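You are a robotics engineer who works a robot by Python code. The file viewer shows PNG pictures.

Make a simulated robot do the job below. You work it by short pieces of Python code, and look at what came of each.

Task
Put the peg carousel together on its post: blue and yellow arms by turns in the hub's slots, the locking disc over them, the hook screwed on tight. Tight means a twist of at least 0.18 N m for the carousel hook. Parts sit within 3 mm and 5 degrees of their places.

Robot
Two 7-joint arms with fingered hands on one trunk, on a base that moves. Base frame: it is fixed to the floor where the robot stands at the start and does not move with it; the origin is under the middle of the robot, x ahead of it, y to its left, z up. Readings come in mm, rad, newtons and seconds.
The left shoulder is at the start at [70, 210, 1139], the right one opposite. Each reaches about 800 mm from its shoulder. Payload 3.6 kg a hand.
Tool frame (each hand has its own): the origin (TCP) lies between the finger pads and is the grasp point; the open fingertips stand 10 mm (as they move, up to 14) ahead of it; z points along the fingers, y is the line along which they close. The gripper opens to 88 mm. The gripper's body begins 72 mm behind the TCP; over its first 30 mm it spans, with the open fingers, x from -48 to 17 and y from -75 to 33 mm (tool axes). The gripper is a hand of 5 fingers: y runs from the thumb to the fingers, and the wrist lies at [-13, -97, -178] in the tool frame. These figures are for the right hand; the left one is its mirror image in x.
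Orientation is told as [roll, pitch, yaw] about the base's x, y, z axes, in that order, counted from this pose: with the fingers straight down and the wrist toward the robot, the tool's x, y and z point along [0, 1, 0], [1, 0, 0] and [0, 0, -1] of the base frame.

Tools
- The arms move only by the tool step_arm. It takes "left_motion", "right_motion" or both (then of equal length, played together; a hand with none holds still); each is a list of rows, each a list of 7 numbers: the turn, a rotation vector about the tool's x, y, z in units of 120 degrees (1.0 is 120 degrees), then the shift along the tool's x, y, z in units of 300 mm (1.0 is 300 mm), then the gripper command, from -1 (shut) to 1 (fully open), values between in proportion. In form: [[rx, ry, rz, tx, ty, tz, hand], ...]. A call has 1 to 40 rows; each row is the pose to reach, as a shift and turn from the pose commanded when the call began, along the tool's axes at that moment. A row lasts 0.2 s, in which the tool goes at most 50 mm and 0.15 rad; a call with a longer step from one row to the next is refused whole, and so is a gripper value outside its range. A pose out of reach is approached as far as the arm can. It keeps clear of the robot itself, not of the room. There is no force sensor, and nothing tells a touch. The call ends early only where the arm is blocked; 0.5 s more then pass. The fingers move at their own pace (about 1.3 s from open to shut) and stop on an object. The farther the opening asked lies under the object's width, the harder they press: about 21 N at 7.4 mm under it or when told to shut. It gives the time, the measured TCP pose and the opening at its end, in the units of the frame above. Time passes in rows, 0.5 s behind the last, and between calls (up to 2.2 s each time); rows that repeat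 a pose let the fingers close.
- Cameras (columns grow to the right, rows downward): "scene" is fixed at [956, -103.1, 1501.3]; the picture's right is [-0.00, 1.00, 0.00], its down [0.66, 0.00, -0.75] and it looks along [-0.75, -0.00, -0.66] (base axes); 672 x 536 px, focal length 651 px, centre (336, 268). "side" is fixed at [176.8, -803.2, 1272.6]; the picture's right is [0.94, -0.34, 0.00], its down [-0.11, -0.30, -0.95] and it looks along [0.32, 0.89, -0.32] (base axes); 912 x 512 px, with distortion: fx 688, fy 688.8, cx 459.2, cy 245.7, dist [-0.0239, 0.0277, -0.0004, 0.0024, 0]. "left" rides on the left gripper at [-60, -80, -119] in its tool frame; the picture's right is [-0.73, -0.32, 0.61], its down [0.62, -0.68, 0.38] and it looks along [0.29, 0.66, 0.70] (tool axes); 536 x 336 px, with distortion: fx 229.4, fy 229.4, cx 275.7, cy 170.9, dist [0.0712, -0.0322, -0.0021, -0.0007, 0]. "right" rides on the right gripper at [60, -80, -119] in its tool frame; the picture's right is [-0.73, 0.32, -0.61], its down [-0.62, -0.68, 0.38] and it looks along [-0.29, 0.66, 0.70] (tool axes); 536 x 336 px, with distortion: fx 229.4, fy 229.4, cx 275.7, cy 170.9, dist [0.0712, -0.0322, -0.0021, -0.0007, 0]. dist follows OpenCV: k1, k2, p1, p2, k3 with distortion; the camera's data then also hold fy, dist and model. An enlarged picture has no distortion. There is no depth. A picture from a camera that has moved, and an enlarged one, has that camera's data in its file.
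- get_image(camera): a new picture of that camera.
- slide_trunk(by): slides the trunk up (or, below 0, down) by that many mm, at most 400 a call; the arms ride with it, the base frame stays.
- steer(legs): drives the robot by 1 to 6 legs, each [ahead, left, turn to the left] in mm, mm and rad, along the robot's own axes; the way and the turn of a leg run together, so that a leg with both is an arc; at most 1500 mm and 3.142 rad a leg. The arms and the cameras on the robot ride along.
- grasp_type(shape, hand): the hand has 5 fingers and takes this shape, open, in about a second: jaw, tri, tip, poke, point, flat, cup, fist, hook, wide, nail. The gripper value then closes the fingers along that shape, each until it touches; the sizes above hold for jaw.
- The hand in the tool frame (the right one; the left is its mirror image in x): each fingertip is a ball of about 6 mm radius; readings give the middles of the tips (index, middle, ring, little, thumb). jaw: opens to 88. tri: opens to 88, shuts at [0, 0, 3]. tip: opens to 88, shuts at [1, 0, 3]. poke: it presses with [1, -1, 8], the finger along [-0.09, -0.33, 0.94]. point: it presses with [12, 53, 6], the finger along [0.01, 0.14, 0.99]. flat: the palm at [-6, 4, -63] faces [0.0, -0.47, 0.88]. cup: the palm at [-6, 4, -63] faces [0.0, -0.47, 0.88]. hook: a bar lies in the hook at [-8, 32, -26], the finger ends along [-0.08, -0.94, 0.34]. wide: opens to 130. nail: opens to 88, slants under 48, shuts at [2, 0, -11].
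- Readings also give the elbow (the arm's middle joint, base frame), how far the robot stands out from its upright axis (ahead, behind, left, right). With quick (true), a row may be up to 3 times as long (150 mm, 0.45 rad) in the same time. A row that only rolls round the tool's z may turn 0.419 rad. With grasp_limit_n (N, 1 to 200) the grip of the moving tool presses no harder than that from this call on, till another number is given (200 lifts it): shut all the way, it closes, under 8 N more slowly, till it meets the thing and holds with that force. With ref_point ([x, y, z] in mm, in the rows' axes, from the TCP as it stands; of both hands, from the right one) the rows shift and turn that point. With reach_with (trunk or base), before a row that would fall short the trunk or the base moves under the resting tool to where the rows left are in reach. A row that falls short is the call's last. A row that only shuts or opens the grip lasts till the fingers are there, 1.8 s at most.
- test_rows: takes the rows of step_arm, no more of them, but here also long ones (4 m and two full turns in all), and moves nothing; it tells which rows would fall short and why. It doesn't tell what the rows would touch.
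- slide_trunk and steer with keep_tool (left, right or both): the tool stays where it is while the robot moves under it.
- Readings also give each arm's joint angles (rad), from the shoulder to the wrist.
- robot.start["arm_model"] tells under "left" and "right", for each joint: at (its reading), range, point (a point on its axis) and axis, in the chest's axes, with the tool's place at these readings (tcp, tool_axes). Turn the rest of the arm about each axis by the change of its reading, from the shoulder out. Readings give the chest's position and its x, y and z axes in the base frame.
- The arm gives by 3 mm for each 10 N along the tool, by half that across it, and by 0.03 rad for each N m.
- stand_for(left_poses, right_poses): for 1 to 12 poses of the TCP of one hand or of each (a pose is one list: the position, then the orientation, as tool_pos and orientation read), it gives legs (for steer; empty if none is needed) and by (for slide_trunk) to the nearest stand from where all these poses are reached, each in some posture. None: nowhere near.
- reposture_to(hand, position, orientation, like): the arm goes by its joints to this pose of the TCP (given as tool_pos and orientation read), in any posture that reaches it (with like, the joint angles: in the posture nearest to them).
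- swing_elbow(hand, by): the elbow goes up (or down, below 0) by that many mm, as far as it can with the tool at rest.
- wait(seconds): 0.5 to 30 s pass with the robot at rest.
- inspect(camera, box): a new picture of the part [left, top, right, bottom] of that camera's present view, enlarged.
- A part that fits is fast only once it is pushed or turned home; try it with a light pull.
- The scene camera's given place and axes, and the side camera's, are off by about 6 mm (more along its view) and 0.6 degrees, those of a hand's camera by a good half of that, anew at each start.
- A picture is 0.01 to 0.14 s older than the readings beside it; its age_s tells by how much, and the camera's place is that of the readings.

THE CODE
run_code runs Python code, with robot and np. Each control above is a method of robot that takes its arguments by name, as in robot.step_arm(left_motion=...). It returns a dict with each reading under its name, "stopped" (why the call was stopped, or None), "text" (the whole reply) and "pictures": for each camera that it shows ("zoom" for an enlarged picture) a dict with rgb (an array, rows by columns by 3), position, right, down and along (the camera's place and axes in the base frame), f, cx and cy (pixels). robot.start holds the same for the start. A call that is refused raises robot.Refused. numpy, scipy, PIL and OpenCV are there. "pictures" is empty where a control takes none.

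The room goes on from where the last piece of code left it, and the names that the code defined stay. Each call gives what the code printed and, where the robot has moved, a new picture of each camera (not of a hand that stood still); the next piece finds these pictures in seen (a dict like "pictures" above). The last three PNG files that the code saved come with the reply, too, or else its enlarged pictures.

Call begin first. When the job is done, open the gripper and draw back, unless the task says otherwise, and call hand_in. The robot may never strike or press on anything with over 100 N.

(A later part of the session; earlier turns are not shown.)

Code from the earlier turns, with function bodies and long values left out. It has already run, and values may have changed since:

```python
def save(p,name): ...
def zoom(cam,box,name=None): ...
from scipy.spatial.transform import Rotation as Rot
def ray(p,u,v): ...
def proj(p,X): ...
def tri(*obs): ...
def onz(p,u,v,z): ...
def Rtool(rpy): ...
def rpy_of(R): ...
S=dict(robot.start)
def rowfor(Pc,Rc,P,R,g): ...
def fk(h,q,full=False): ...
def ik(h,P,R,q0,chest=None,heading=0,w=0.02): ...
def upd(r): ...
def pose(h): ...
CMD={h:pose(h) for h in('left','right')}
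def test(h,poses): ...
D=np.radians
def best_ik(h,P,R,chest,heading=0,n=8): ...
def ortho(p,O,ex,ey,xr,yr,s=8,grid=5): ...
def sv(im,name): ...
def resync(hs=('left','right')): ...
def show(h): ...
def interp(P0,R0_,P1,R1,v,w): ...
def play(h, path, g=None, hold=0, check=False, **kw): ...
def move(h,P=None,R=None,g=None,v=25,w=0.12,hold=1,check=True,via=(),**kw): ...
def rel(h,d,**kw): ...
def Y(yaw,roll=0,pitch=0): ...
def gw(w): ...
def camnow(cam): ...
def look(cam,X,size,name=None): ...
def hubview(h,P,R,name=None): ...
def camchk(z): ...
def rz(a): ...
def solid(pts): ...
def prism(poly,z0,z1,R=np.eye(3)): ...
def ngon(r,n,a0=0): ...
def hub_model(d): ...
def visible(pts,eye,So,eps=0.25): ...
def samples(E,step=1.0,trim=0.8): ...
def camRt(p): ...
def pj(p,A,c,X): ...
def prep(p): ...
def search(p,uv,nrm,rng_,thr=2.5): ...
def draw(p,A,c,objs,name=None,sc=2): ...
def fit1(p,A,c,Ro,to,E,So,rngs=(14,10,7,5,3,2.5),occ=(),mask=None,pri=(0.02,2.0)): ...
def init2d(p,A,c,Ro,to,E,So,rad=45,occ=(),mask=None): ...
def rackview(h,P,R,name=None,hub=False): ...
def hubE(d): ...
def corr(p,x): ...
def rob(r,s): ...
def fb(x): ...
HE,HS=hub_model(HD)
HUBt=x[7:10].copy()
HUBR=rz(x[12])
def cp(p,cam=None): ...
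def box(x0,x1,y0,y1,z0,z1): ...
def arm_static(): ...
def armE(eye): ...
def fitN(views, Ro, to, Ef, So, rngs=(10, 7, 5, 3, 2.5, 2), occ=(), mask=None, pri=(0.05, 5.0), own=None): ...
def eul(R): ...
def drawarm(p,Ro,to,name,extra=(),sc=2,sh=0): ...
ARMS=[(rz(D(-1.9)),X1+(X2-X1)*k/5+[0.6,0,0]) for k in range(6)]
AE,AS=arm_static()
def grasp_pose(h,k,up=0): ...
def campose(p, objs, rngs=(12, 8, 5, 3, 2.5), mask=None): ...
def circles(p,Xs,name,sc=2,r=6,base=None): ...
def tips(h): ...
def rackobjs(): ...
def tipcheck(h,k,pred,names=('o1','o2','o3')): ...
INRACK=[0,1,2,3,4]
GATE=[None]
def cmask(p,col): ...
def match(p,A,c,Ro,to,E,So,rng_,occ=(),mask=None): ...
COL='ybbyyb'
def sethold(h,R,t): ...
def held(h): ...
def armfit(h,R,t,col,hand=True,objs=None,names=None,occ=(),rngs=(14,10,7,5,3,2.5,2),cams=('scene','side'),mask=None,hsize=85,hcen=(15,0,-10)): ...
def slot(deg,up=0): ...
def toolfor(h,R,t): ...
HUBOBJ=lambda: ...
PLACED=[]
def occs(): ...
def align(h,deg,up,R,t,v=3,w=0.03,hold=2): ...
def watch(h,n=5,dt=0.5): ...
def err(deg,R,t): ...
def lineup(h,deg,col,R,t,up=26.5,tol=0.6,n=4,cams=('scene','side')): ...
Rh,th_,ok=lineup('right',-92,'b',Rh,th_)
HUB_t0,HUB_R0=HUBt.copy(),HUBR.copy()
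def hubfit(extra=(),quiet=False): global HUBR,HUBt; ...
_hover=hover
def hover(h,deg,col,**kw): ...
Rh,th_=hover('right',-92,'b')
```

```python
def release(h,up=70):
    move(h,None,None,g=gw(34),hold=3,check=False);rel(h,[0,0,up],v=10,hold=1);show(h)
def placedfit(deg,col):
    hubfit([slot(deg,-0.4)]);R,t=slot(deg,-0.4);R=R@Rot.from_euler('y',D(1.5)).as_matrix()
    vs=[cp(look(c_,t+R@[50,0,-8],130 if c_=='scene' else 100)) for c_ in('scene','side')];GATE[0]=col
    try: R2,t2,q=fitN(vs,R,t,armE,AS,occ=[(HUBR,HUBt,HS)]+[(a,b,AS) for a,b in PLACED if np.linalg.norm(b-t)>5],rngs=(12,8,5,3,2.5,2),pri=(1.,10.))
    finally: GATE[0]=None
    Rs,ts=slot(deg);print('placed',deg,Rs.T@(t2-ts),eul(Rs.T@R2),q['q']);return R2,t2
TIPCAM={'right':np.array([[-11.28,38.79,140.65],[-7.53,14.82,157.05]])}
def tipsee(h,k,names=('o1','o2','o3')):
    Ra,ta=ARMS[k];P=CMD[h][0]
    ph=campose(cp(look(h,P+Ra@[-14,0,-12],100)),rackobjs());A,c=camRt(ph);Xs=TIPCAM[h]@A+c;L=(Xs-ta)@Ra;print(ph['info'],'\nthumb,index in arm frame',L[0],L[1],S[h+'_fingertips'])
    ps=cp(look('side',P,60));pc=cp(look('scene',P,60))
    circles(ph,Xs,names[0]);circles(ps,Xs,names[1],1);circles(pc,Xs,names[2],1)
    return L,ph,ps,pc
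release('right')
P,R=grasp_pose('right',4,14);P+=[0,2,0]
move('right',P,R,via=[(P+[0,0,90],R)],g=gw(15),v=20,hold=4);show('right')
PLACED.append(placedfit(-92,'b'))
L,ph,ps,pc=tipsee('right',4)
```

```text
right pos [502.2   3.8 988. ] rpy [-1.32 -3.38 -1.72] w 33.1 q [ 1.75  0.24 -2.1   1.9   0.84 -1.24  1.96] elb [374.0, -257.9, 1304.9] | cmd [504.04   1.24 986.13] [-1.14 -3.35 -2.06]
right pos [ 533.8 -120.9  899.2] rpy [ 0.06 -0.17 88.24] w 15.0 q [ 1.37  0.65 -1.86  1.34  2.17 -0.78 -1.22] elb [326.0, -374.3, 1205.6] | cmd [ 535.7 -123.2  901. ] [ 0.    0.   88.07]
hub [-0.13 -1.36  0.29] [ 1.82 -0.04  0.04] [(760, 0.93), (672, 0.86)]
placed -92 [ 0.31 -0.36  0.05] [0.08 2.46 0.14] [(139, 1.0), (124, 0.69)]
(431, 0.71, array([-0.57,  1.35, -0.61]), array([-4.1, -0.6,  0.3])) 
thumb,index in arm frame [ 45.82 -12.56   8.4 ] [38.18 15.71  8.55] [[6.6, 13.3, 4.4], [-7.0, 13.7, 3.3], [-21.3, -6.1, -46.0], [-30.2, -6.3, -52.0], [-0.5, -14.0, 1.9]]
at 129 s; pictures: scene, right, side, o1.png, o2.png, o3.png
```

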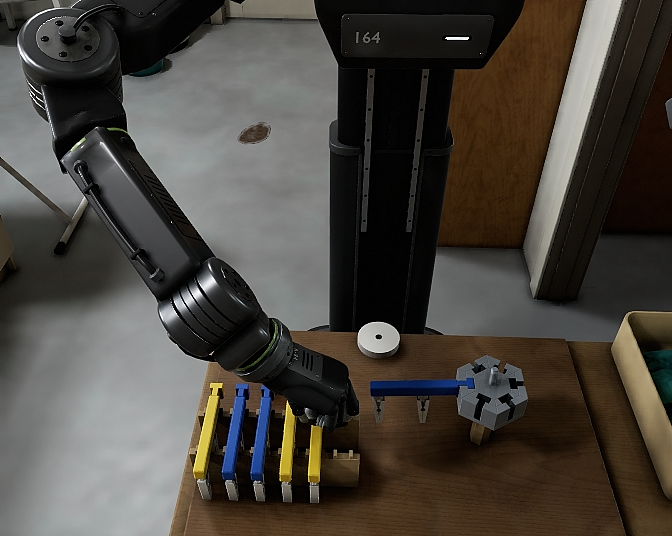

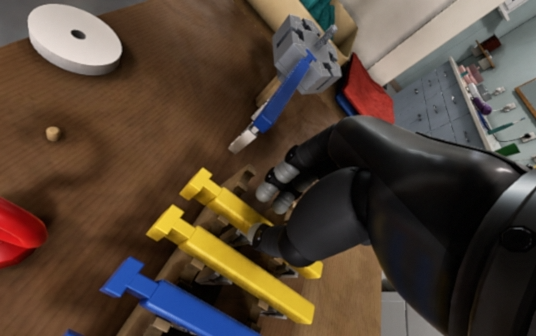

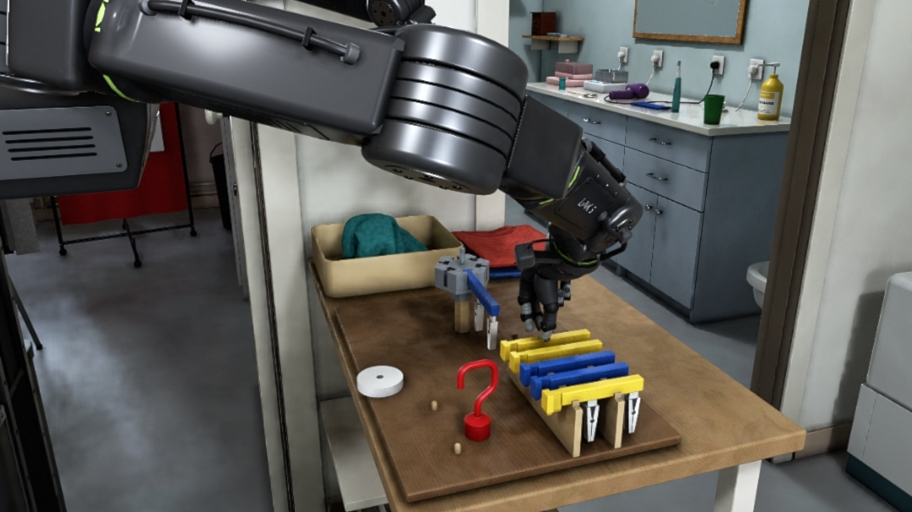

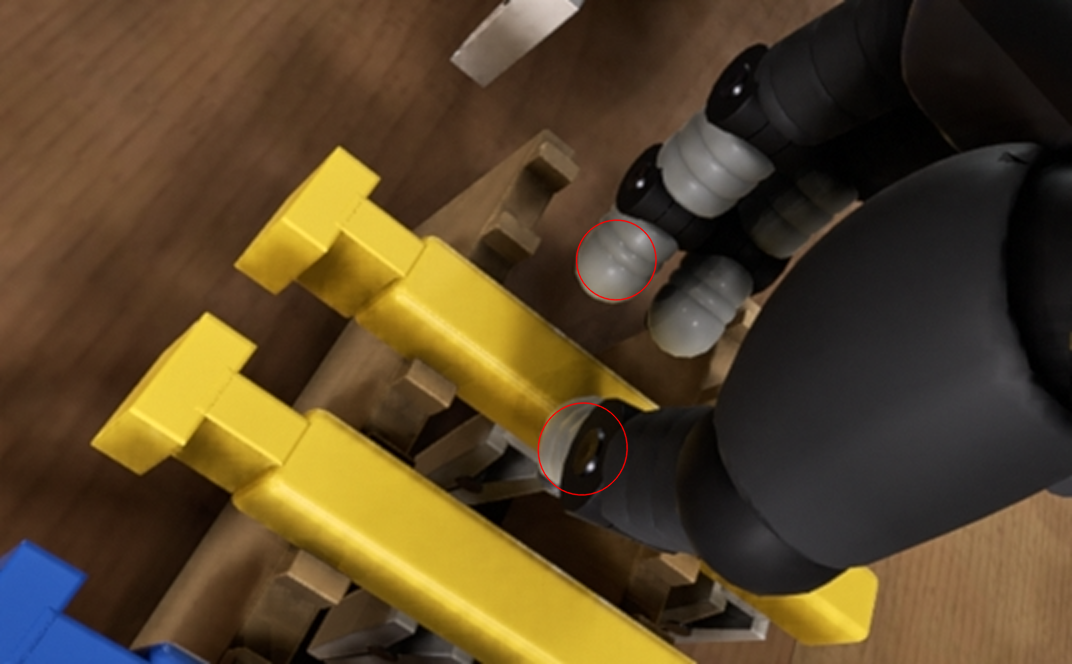

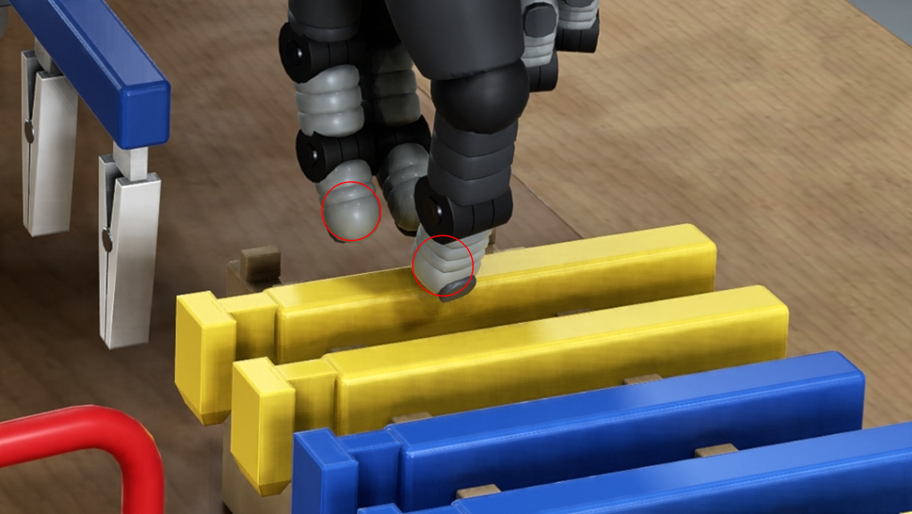

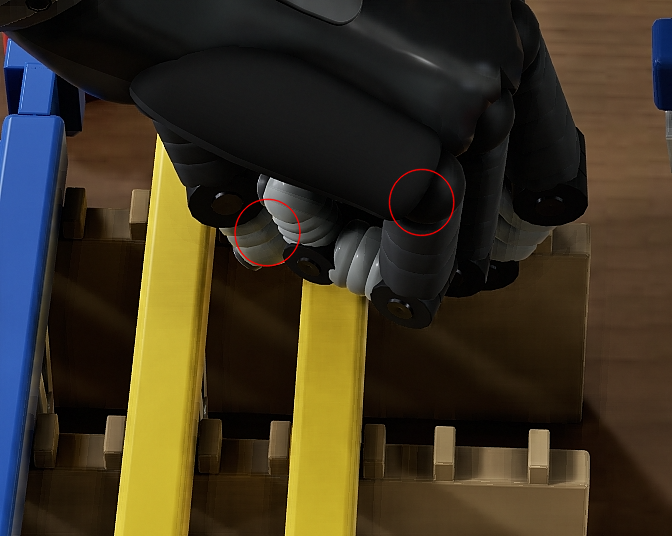

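```python
def descend_grip(h,k,L,lim=10):
    Ra,ta=ARMS[k];sg=-1 if h=='right' else 1
    d=rz(D(-1.9))@np.array([47.5-L[0][0],sg*13.6-L[0][1],0]);rel(h,d,hold=1)
    rel(h,[0,0,-L[0][2]+0.5],v=3,hold=1)
    L,*_=tipsee(h,k)
    d=rz(D(-1.9))@np.array([0,0.7*(sg*13.6-L[0][1]),-6.5-L[0][2]]);rel(h,d,v=3,hold=1)
    L,*_=tipsee(h,k)
    return L
def grip_lift(h,k,lim=10,up=80):
    move(h,None,None,g=-1,hold=4,check=False,grasp_limit_n=lim);show(h);print(S[h+'_fingertips'])
    INRACK.remove(k);sethold(h,*ARMS[k])
    rel(h,[0,0,12],v=3,hold=0);rel(h,[0,0,up-12],v=10,hold=3);show(h);print(S[h+'_fingertips'])
    R,t,vs,q=armfit(h,*held(h),COL[k],names=('o1','o2','o3'),rngs=(30,24,16,10,7,5,3,2.5,2));sethold(h,R,t);return R,t
L=descend_grip('right',4,L)
if abs(abs(L[0][1])-13.6)<1.3 and -8<L[0][2]<-5: Rh,th_=grip_lift('right',4)
```

```text
(433, 0.67, array([ 0.25,  1.14, -0.25]), array([-4.1, -0.5,  0.4])) 
thumb,index in arm frame [ 47.93 -14.76   2.05] [40.31 13.52  2.17] [[6.6, 13.3, 4.4], [-7.0, 13.7, 3.3], [-21.3, -6.1, -46.0], [-30.2, -6.3, -52.0], [-0.5, -14.0, 1.9]]
(439, 0.68, array([ 0.63, -0.11, -0.03]), array([-3.6, -4.1, -1.6])) 
thumb,index in arm frame [ 49.07 -14.09  -6.34] [41.39 14.17 -6.19] [[6.6, 13.3, 4.4], [-7.0, 13.7, 3.3], [-21.3, -6.1, -46.0], [-30.2, -6.3, -52.0], [-0.5, -14.0, 1.9]]
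right pos [ 536.5 -122.1  885.4] rpy [ 0.06 -0.17 88.24] w 9.1 q [ 1.33  0.62 -1.86  1.27  2.2  -0.77 -1.27] elb [325.4, -366.1, 1195.6] | cmd [ 537.38 -123.49  884.55] [ 0.    0.   88.07]
[[7.4, 9.5, 2.8], [-6.6, 8.6, 1.9], [-21.6, -6.2, -52.2], [-31.1, -6.1, -58.1], [-0.7, -10.1, 2.4]]
right pos [ 536.6 -123.5  964.8] rpy [ 0.57  0.06 88.41] w 9.1 q [ 1.52  0.7  -1.88  1.44  2.19 -0.85 -1.12] elb [321.2, -384.3, 1243.1] | cmd [ 537.38 -123.49  964.55] [ 0.    0.   88.07]
[[7.4, 9.5, 2.8], [-6.6, 8.6, 1.9], [-20.9, -4.1, -54.6], [-30.7, -5.2, -58.6], [-0.7, -10.1, 2.4]]
arm [ 487.14 -123.93  971.09] [-2.72  1.33 -1.46] [(76, 0.29), (234, 0.7), (184, 0.64)] sh [ 0.58  2.75 -1.91] sd [0.05 0.1  0.06 0.21 0.05 0.06] | vs expected [-0.59 -0.35  1.09] [-2.86  1.35  0.47]
at 137 s; pictures: scene, right, side, o1.png, o2.png, o3.png
```

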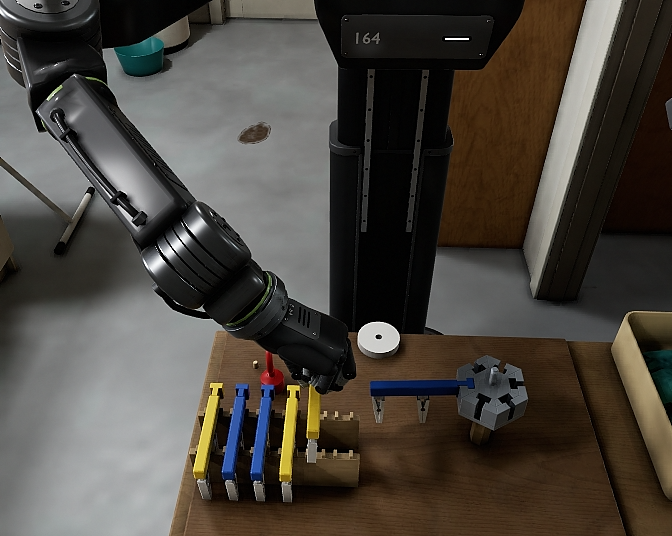

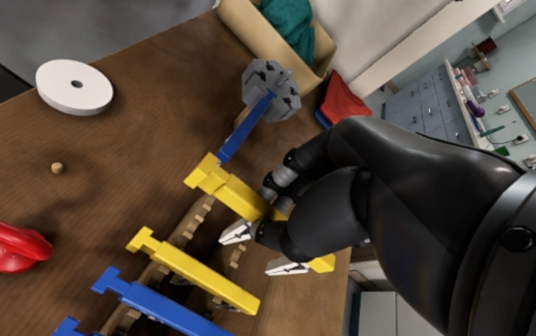

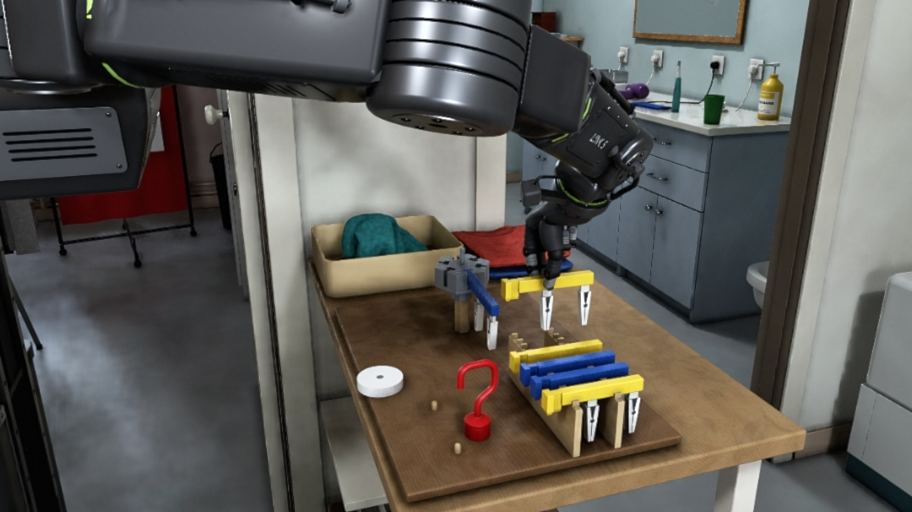

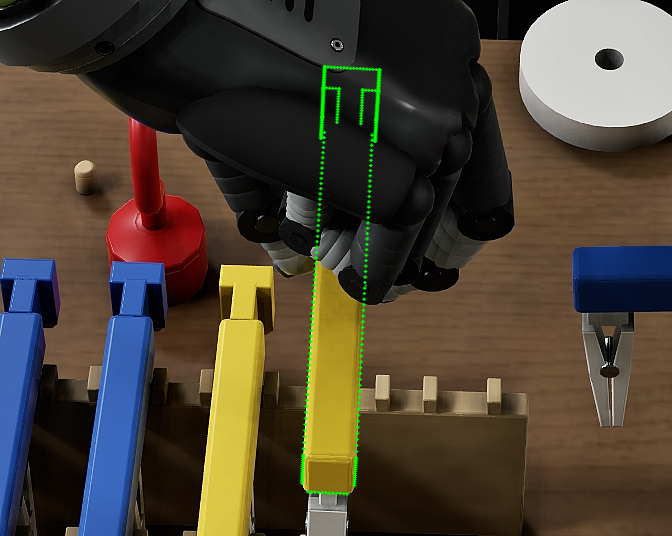

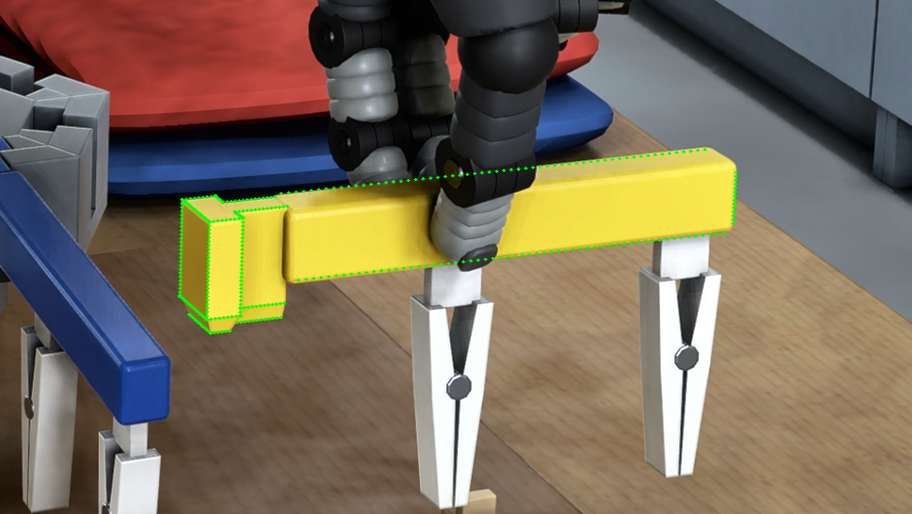

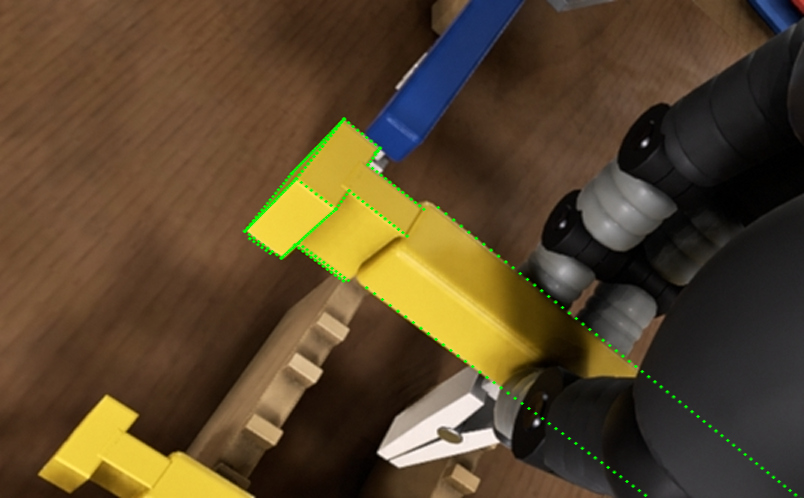

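```python
print(test('right',[(CMD['right'][0]+[0,0,50],CMD['right'][1]),toolfor('right',*slot(-92,100)),toolfor('right',*slot(-152,100)),toolfor('right',*slot(-152,30)),toolfor('right',*slot(-152,0))]))
def carry(h,deg,col,via=(),cams=('scene','side')):
    P1,R1=toolfor(h,*slot(deg,95));P2,R2=toolfor(h,*slot(deg,34))
    Pc=CMD[h][0].copy();Pc[2]=max(Pc[2],P1[2])
    if move(h,P2,R2,via=[(Pc,None)]+list(via)+[(P1,R1)],v=15,w=0.1,hold=3) is None: return None,None
    show(h);print(S[h+'_fingertips'])
    return hover(h,deg,col,cams=cams,rngs=(30,24,16,10,7,5,3,2.5,2))
Rh,th_=carry('right',-32,'y')
```

```text
every row is in reach
right fingertips at the last pose, as now bent (base frame): [[448.0, 29.0, 913.0], [436.0, 22.0, 913.0], [418.0, 28.0, 971.0], [408.0, 25.0, 975.0], [433.0, 43.0, 913.0]]
right pos [566.9  31.2 950.5] rpy [-0.29 -4.07 57.75] w 8.9 q [ 1.65  0.28 -2.19  1.44  1.57 -0.28  0.22] elb [372.2, -275.9, 1273.3] | cmd [567.61  31.48 949.05] [-0.36 -4.29 57.59]
[[7.4, 9.5, 2.8], [-6.6, 8.6, 1.9], [-20.9, -4.1, -54.6], [-30.7, -5.2, -58.6], [-0.7, -10.1, 2.4]]
hub [-0.14 -1.3   0.3 ] [ 1.81 -0.15 -0.03] [(315, 0.39), (666, 0.84)]
cam by hub [-0.11  1.6   0.4 ] [-0.19  0.07 -0.07] [(669, 0.87)]
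fit [(67, 0.3), (196, 0.62), (186, 0.67)] sh [ 0.24 -0.01 -0.25] sd [0.07 0.13 0.07 0.2 ] vs expected [-0.02 -1.18 -0.44] [-0.26  0.28  0.31]
IN SLOT FRAME: top [ 0.72 -1.   33.55] tip [ 0.64 -1.17 11.55] rpy [-0.42  0.21  0.36]
at 142 s; pictures: scene, right, side, o1.png, o2.png, o3.png
```

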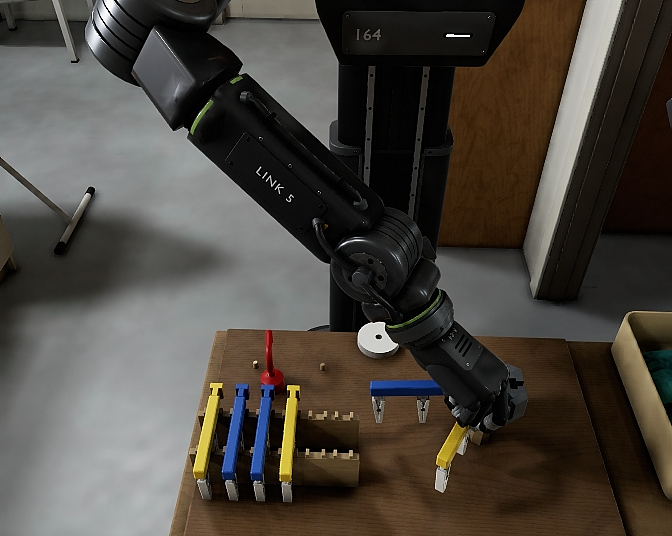

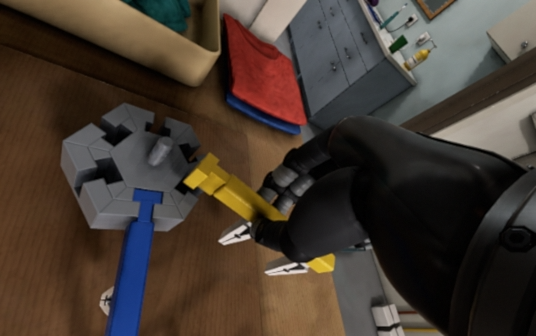

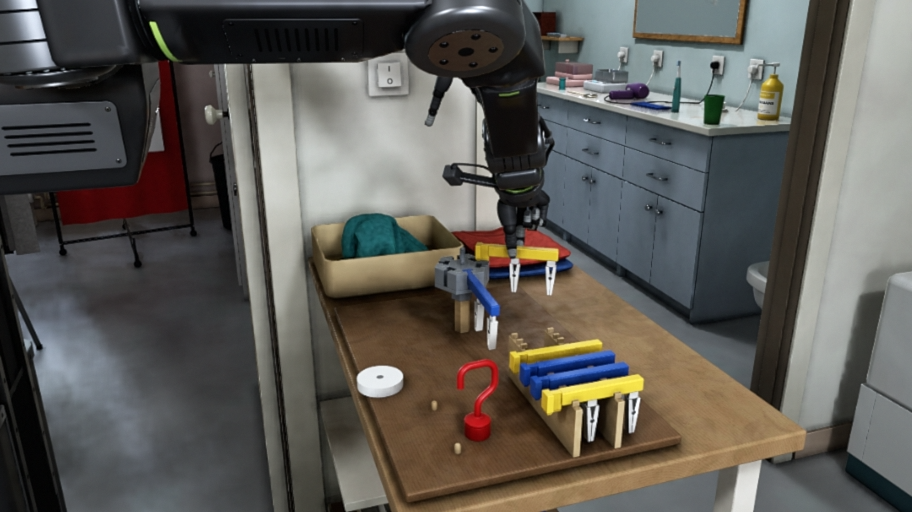

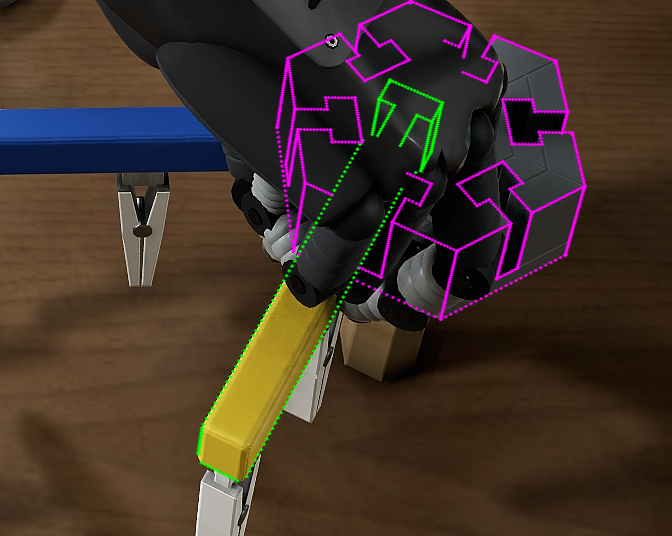

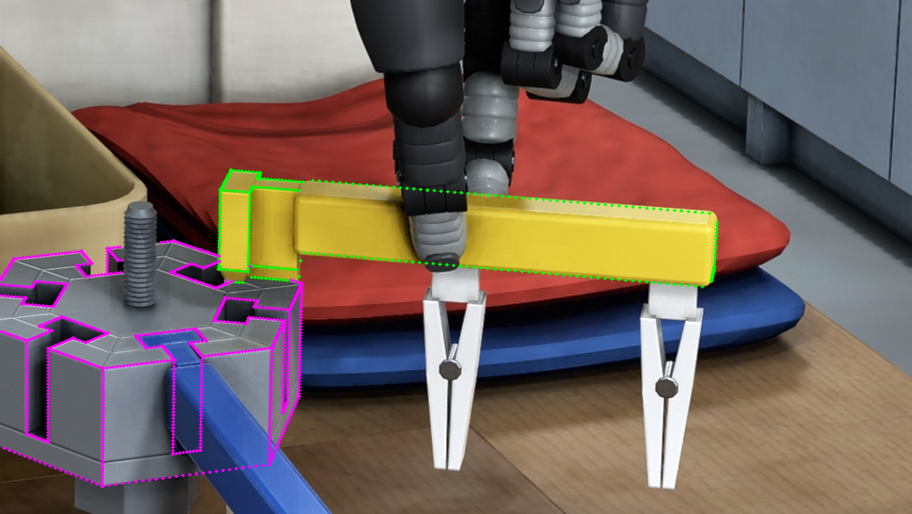

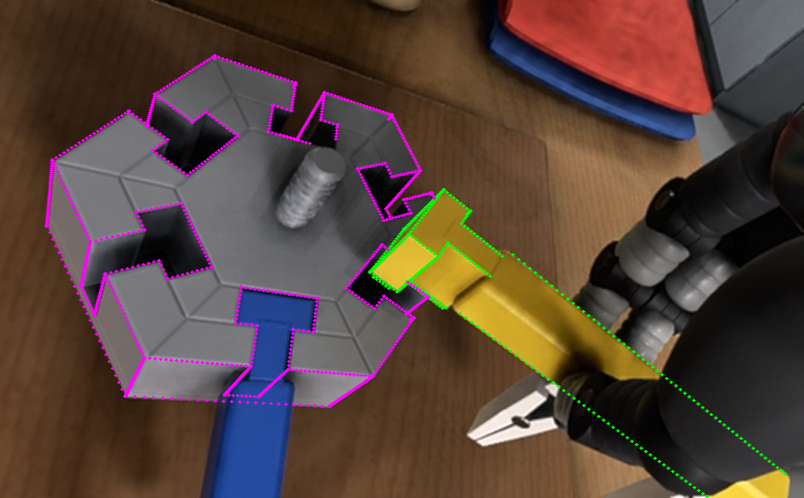

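```python
def step_to(h,deg,up,R,t,gain=0.7,rot=True,v=2):
    Rs,ts=slot(deg);e,a=err(deg,R,t)
    tipw=t+R@[0,0,-22];goal=ts+Rs@np.array([e[0]*(1-gain),e[1]*(1-gain),up-22])
    R2=Rot.from_rotvec(Rot.from_matrix(Rs@R.T).as_rotvec()*(0.8 if rot and np.abs(a).max()>0.5 else 0)).as_matrix()@R
    sethold(h,R,t);P,Rt=toolfor(h,R2,goal-R2@[0,0,-22]);move(h,P,Rt,v=v,w=0.03,hold=2)
def insert(h,deg,col,R,t,cams=('scene','side')):
    hv=lambda:hover(h,deg,col,cams=cams,rngs=(16,10,7,5,3,2.5,2))
    for i in range(5):
        step_to(h,deg,26.5,R,t,gain=1.0 if i==0 else 0.6,v=3);R,t=hv();e,a=err(deg,R,t)
        if np.abs(e[:2]).max()<0.7 and np.abs(a).max()<1.2: break
    else: print('not lined up');return R,t,False
    for up in(18,9,-1.0):
        step_to(h,deg,up,R,t,gain=0.5,rot=False);R,t=hv();e,a=err(deg,R,t)
        if abs(e[2]+22-up)>2.0 or np.abs(a).max()>2.8: print('stopped at',up);return R,t,False
    sethold(h,R,t);return R,t,True
Rh,th_,ok=insert('right',-32,'y',Rh,th_);print(ok);show('right')
```

```text
hub [-0.14 -1.29  0.3 ] [ 1.82 -0.14 -0.03] [(300, 0.38), (619, 0.82)]
cam by hub [0.78 2.03 0.33] [-0.41 -0.02  0.01] [(658, 0.86)]
fit [(66, 0.29), (198, 0.66), (189, 0.67)] sh [ 0.32 -0.1  -0.24] sd [0.07 0.14 0.07 0.2 ] vs expected [-1.03 -0.5   0.1 ] [ 0.24 -0.02  1.51]
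IN SLOT FRAME: top [-0.54 -0.81 26.62] tip [-0.67 -0.91  4.62] rpy [-0.23  0.36  1.87]
hub [-0.15 -1.3   0.31] [ 1.83 -0.14 -0.05] [(330, 0.43), (617, 0.83)]
cam by hub [-0.01  2.49  0.24] [-0.29 -0.01 -0.08] [(650, 0.86)]
fit [(66, 0.3), (194, 0.65), (186, 0.67)] sh [ 0.26 -0.03 -0.2 ] sd [0.07 0.13 0.07 0.2 ] vs expected [-0.52 -0.95  0.39] [-0.12 -0.02  0.04]
IN SLOT FRAME: top [-0.19 -1.4  26.92] tip [-0.18 -1.45  4.92] rpy [-0.14 -0.02  0.44]
hub [-0.15 -1.3   0.31] [ 1.81 -0.17 -0.07] [(324, 0.4), (623, 0.81)]
cam by hub [0.86 1.67 0.61] [-0.44 -0.03 -0.07] [(660, 0.87)]
fit [(66, 0.3), (194, 0.64), (190, 0.69)] sh [ 0.23 -0.07 -0.23] sd [0.07 0.14 0.07 0.2 ] vs expected [ 0.37  0.31 -0.65] [0.01 0.01 0.07]
IN SLOT FRAME: top [ 0.09 -0.07 25.82] tip [ 0.08 -0.12  3.82] rpy [-0.14  0.04  0.54]
hub [-0.12 -1.3   0.31] [ 1.82 -0.07 -0.  ] [(358, 0.46), (589, 0.83)]
cam by hub [ 1.29  2.3  -0.11] [-0.37  0.08 -0.09] [(685, 0.87)]
fit [(56, 0.27), (173, 0.61), (165, 0.65)] sh [ 0.25  0.04 -0.13] sd [0.07 0.14 0.08 0.24] vs expected [ 0.07 -0.03  2.  ] [1.86 1.26 0.22]
IN SLOT FRAME: top [ 0.05  0.   20.04] tip [-0.72  0.31 -1.95] rpy [0.82 1.99 0.65]
stopped at 18
False
right pos [566.4  33.9 934.6] rpy [-0.63 -4.01 56.32] w 9.0 q [ 1.59  0.29 -2.13  1.43  1.4  -0.32  0.35] elb [369.6, -275.2, 1255.3] | cmd [568.19  33.12 933.96] [-0.6  -4.46 56.1 ]
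at 147 s; pictures: scene, right, side, o1.png, o2.png, o3.png
```

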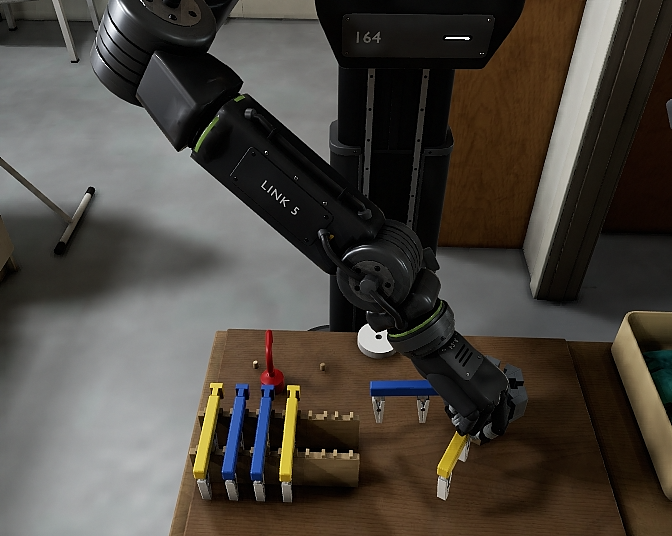

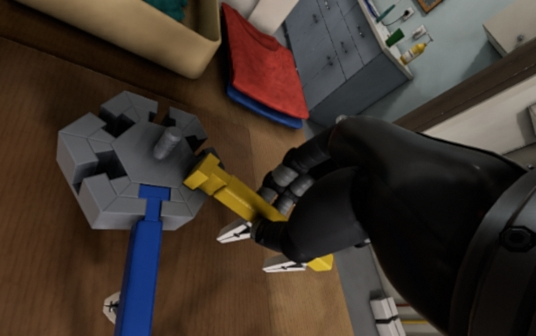

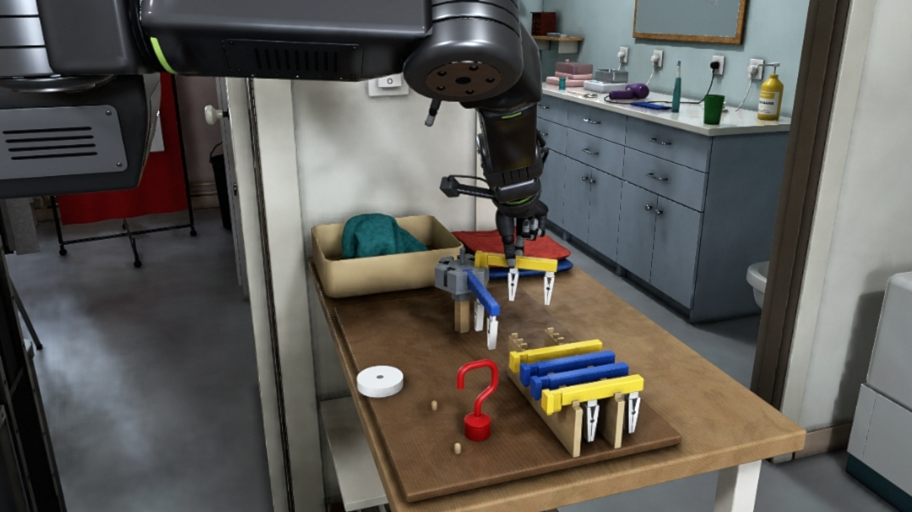

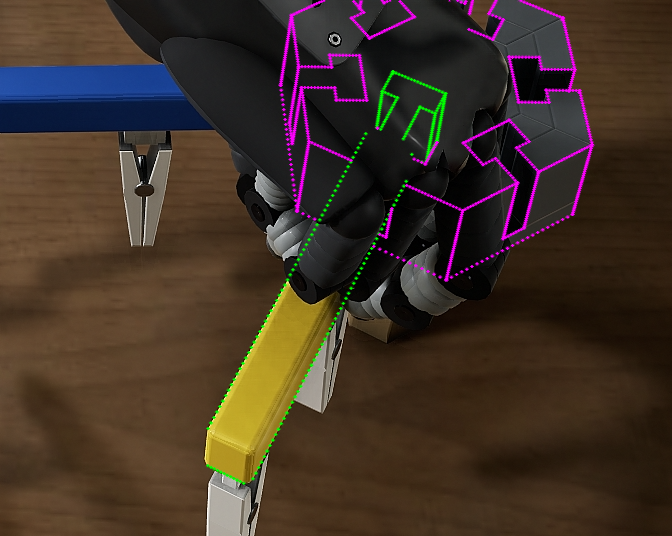

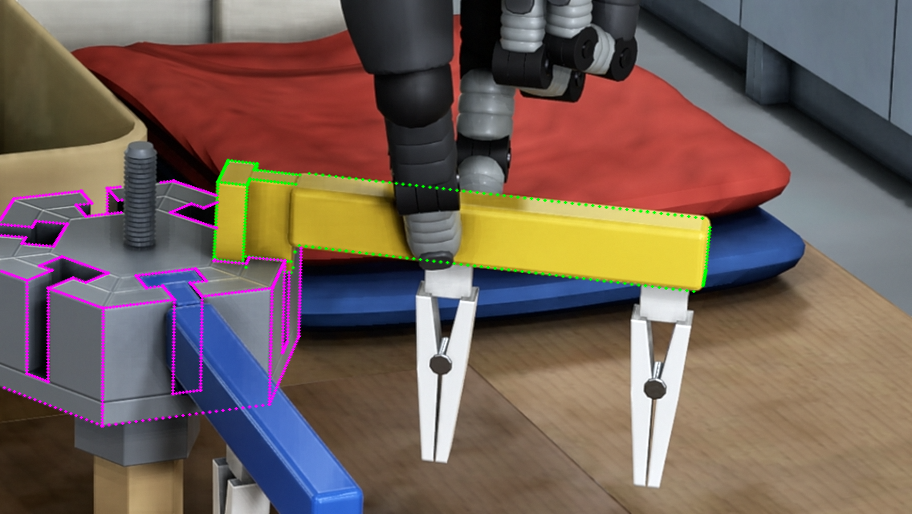

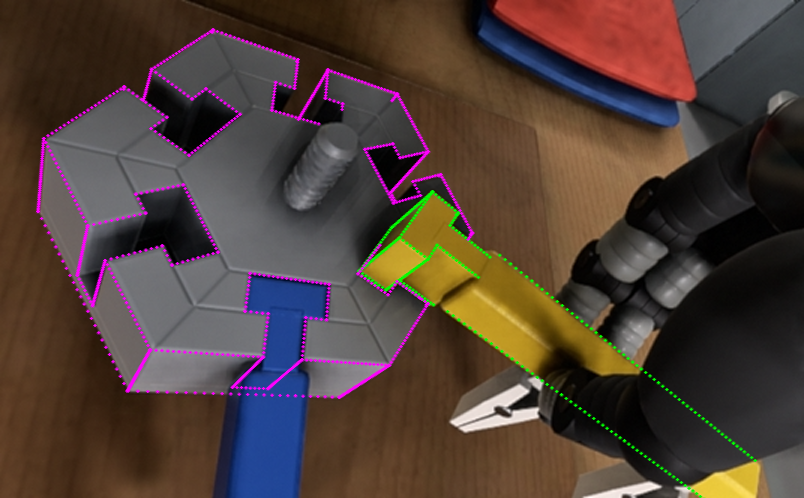

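```python
Rs,ts=slot(-32);sethold('right',Rh,th_)
rel('right',Rs@[1.0,-0.2,1.5],v=2,hold=2)
Rh,th_=hover('right',-32,'y',rngs=(16,10,7,5,3,2.5,2));sethold('right',Rh,th_)
```

```text
hub [-0.14 -1.31  0.32] [ 1.83 -0.08 -0.03] [(366, 0.48), (598, 0.83)]
cam by hub [ 1.1   1.99 -0.  ] [-0.33  0.16  0.06] [(674, 0.87)]
fit [(56, 0.27), (184, 0.62), (183, 0.68)] sh [ 0.2  -0.01 -0.19] sd [0.07 0.14 0.07 0.23] vs expected [ 0.21 -0.32 -0.32] [-0.27 -0.43 -0.37]
IN SLOT FRAME: top [ 1.41 -0.33 21.22] tip [ 0.83 -0.03 -0.77] rpy [0.81 1.49 0.31]
at 147 s; pictures: scene, side, o1.png, o2.png, o3.png
```

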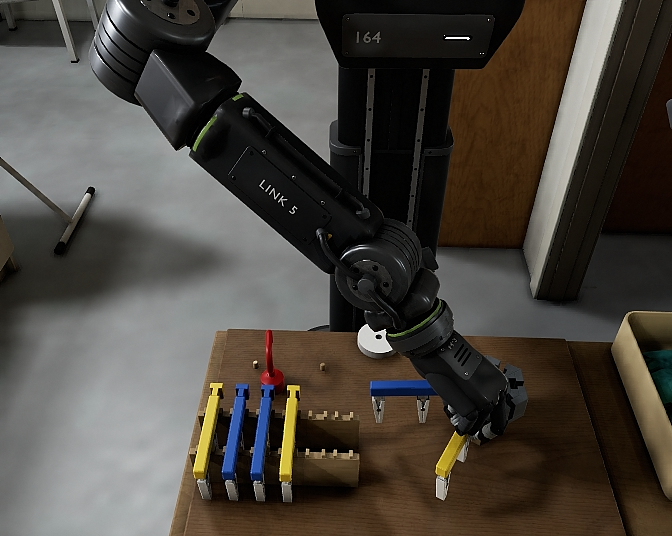

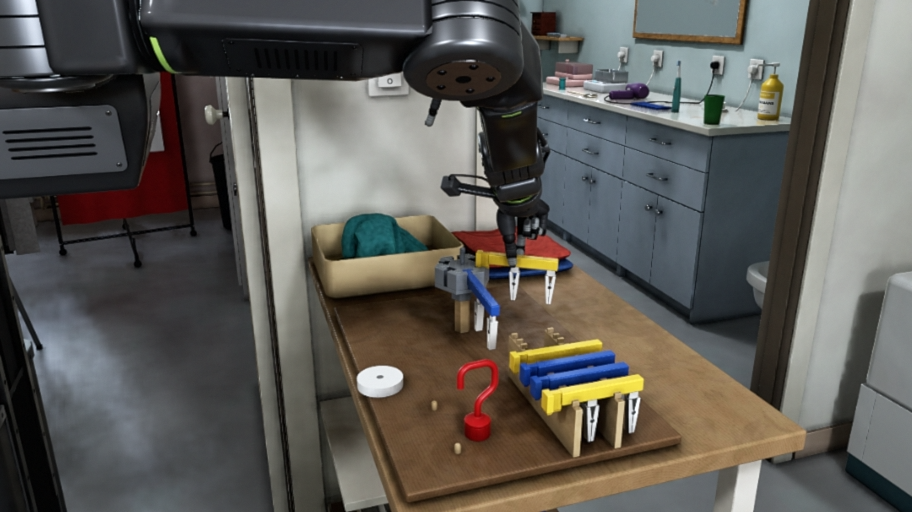

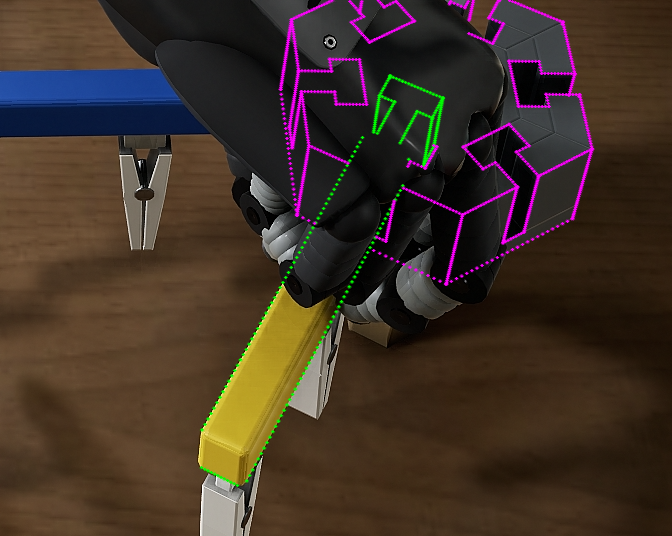

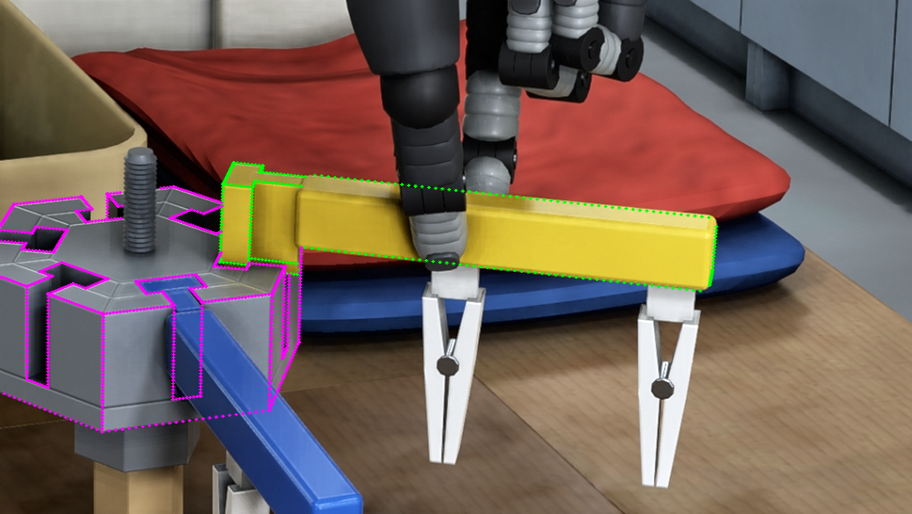

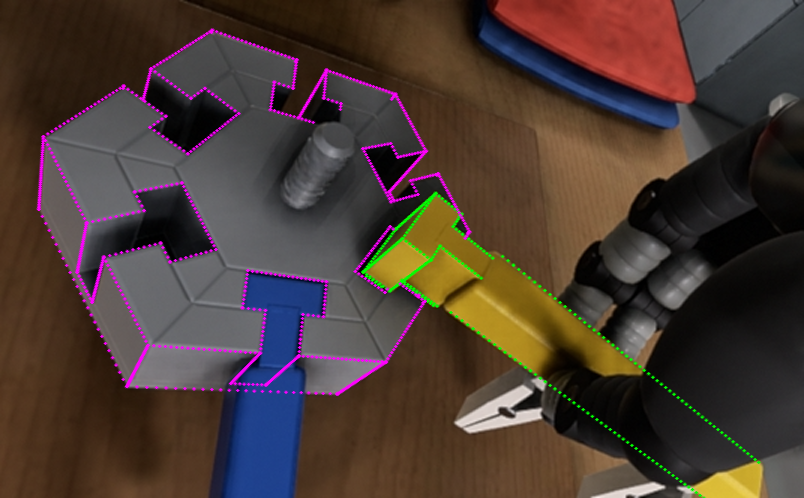

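```python
import io,contextlib
def step_to(h,deg,up,R,t,gain=0.7,rot=True,v=2,bias=0.3):
    Rs,ts=slot(deg);e,a=err(deg,R,t)
    goal=ts+Rs@np.array([bias+(e[0]-bias)*(1-gain),e[1]*(1-gain),up-22])
    R2=Rot.from_rotvec(Rot.from_matrix(Rs@R.T).as_rotvec()*(0.8 if rot and np.abs(a).max()>0.6 else 0)).as_matrix()@R
    sethold(h,R,t);P,Rt=toolfor(h,R2,goal-R2@[0,0,-22]);move(h,P,Rt,v=v,w=0.03,hold=2)
def hq(h,deg,col,cams=('scene','side')):
    b=io.StringIO()
    with contextlib.redirect_stdout(b): R,t=hover(h,deg,col,cams=cams,rngs=(16,10,7,5,3,2.5,2))
    L=b.getvalue().split('\n');print(L[3][15:],'|',L[0][:45],'|',L[2].split('sh')[0]);return R,t
def down(h,deg,col,R,t,ups=(21.5,18,13,6,-1.0),cams=('scene','side')):
    for up in ups:
        step_to(h,deg,up,R,t,gain=0.6,rot=True);R,t=hq(h,deg,col,cams);e,a=err(deg,R,t)
        if abs(e[2]+22-up)>2.2 or np.abs(a).max()>2.8: print('stopped at',up);sethold(h,R,t);return R,t,False
    sethold(h,R,t);return R,t,True
def insert(h,deg,col,R,t,cams=('scene','side')):
    for i in range(5):
        step_to(h,deg,26.5,R,t,gain=1.0 if i==0 else 0.6,v=3);R,t=hq(h,deg,col,cams);e,a=err(deg,R,t)
        if np.abs(e[:2]).max()<0.8 and np.abs(a).max()<1.2: break
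    else: print('not lined up');return R,t,False
    return down(h,deg,col,R,t,cams=cams)
Rh,th_,ok=down('right',-32,'y',Rh,th_);print(ok);show('right')
```

```text
top [ 0.99  0.64 21.89] tip [ 0.89  0.7  -0.11] rpy [ 0.18  0.26 -0.08] | hub [-0.13 -1.3   0.31] [ 1.84 -0.1  -0.03] [ | fit [(57, 0.27), (185, 0.66), (191, 0.67)] 
top [-0.12  0.08 18.28] tip [-0.18  0.23 -3.72] rpy [ 0.39  0.17 -0.14] | hub [-0.13 -1.31  0.31] [ 1.84 -0.07 -0.03] [ | fit [(55, 0.28), (164, 0.59), (144, 0.62)] 
top [ 0.5   0.17 13.32] tip [ 0.28  0.35 -8.68] rpy [ 0.48  0.57 -0.06] | hub [-0.09 -1.32  0.31] [ 1.85 -0.02 -0.  ] [ | fit [(57, 0.3), (155, 0.64), (130, 0.62)] 
top [-0.08 -0.06  5.48] tip [ -0.35   0.22 -16.52] rpy [ 0.73  0.7  -0.48] | hub [ 0.01 -1.33  0.3 ] [ 1.86 -0.02  0.01] [ | fit [(56, 0.33), (145, 0.61), (107, 0.54)] 
top [ 0.4   0.03 -0.03] tip [ -0.26   0.29 -22.02] rpy [ 0.66  1.72 -0.44] | hub [ 0.25 -1.37  0.33] [1.88 0.34 0.07] [(39 | fit [(57, 0.39), (110, 0.6), (75, 0.53)] 
True
right pos [566.6  33.5 913.4] rpy [-2.23 -3.38 56.44] w 9.0 q [ 1.55  0.27 -2.14  1.39  1.31 -0.32  0.41] elb [373.3, -267.3, 1240.7] | cmd [568.31  32.97 914.23] [-2.41 -3.3  56.35]
at 153 s; pictures: scene, right, side, o1.png, o2.png, o3.png
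```

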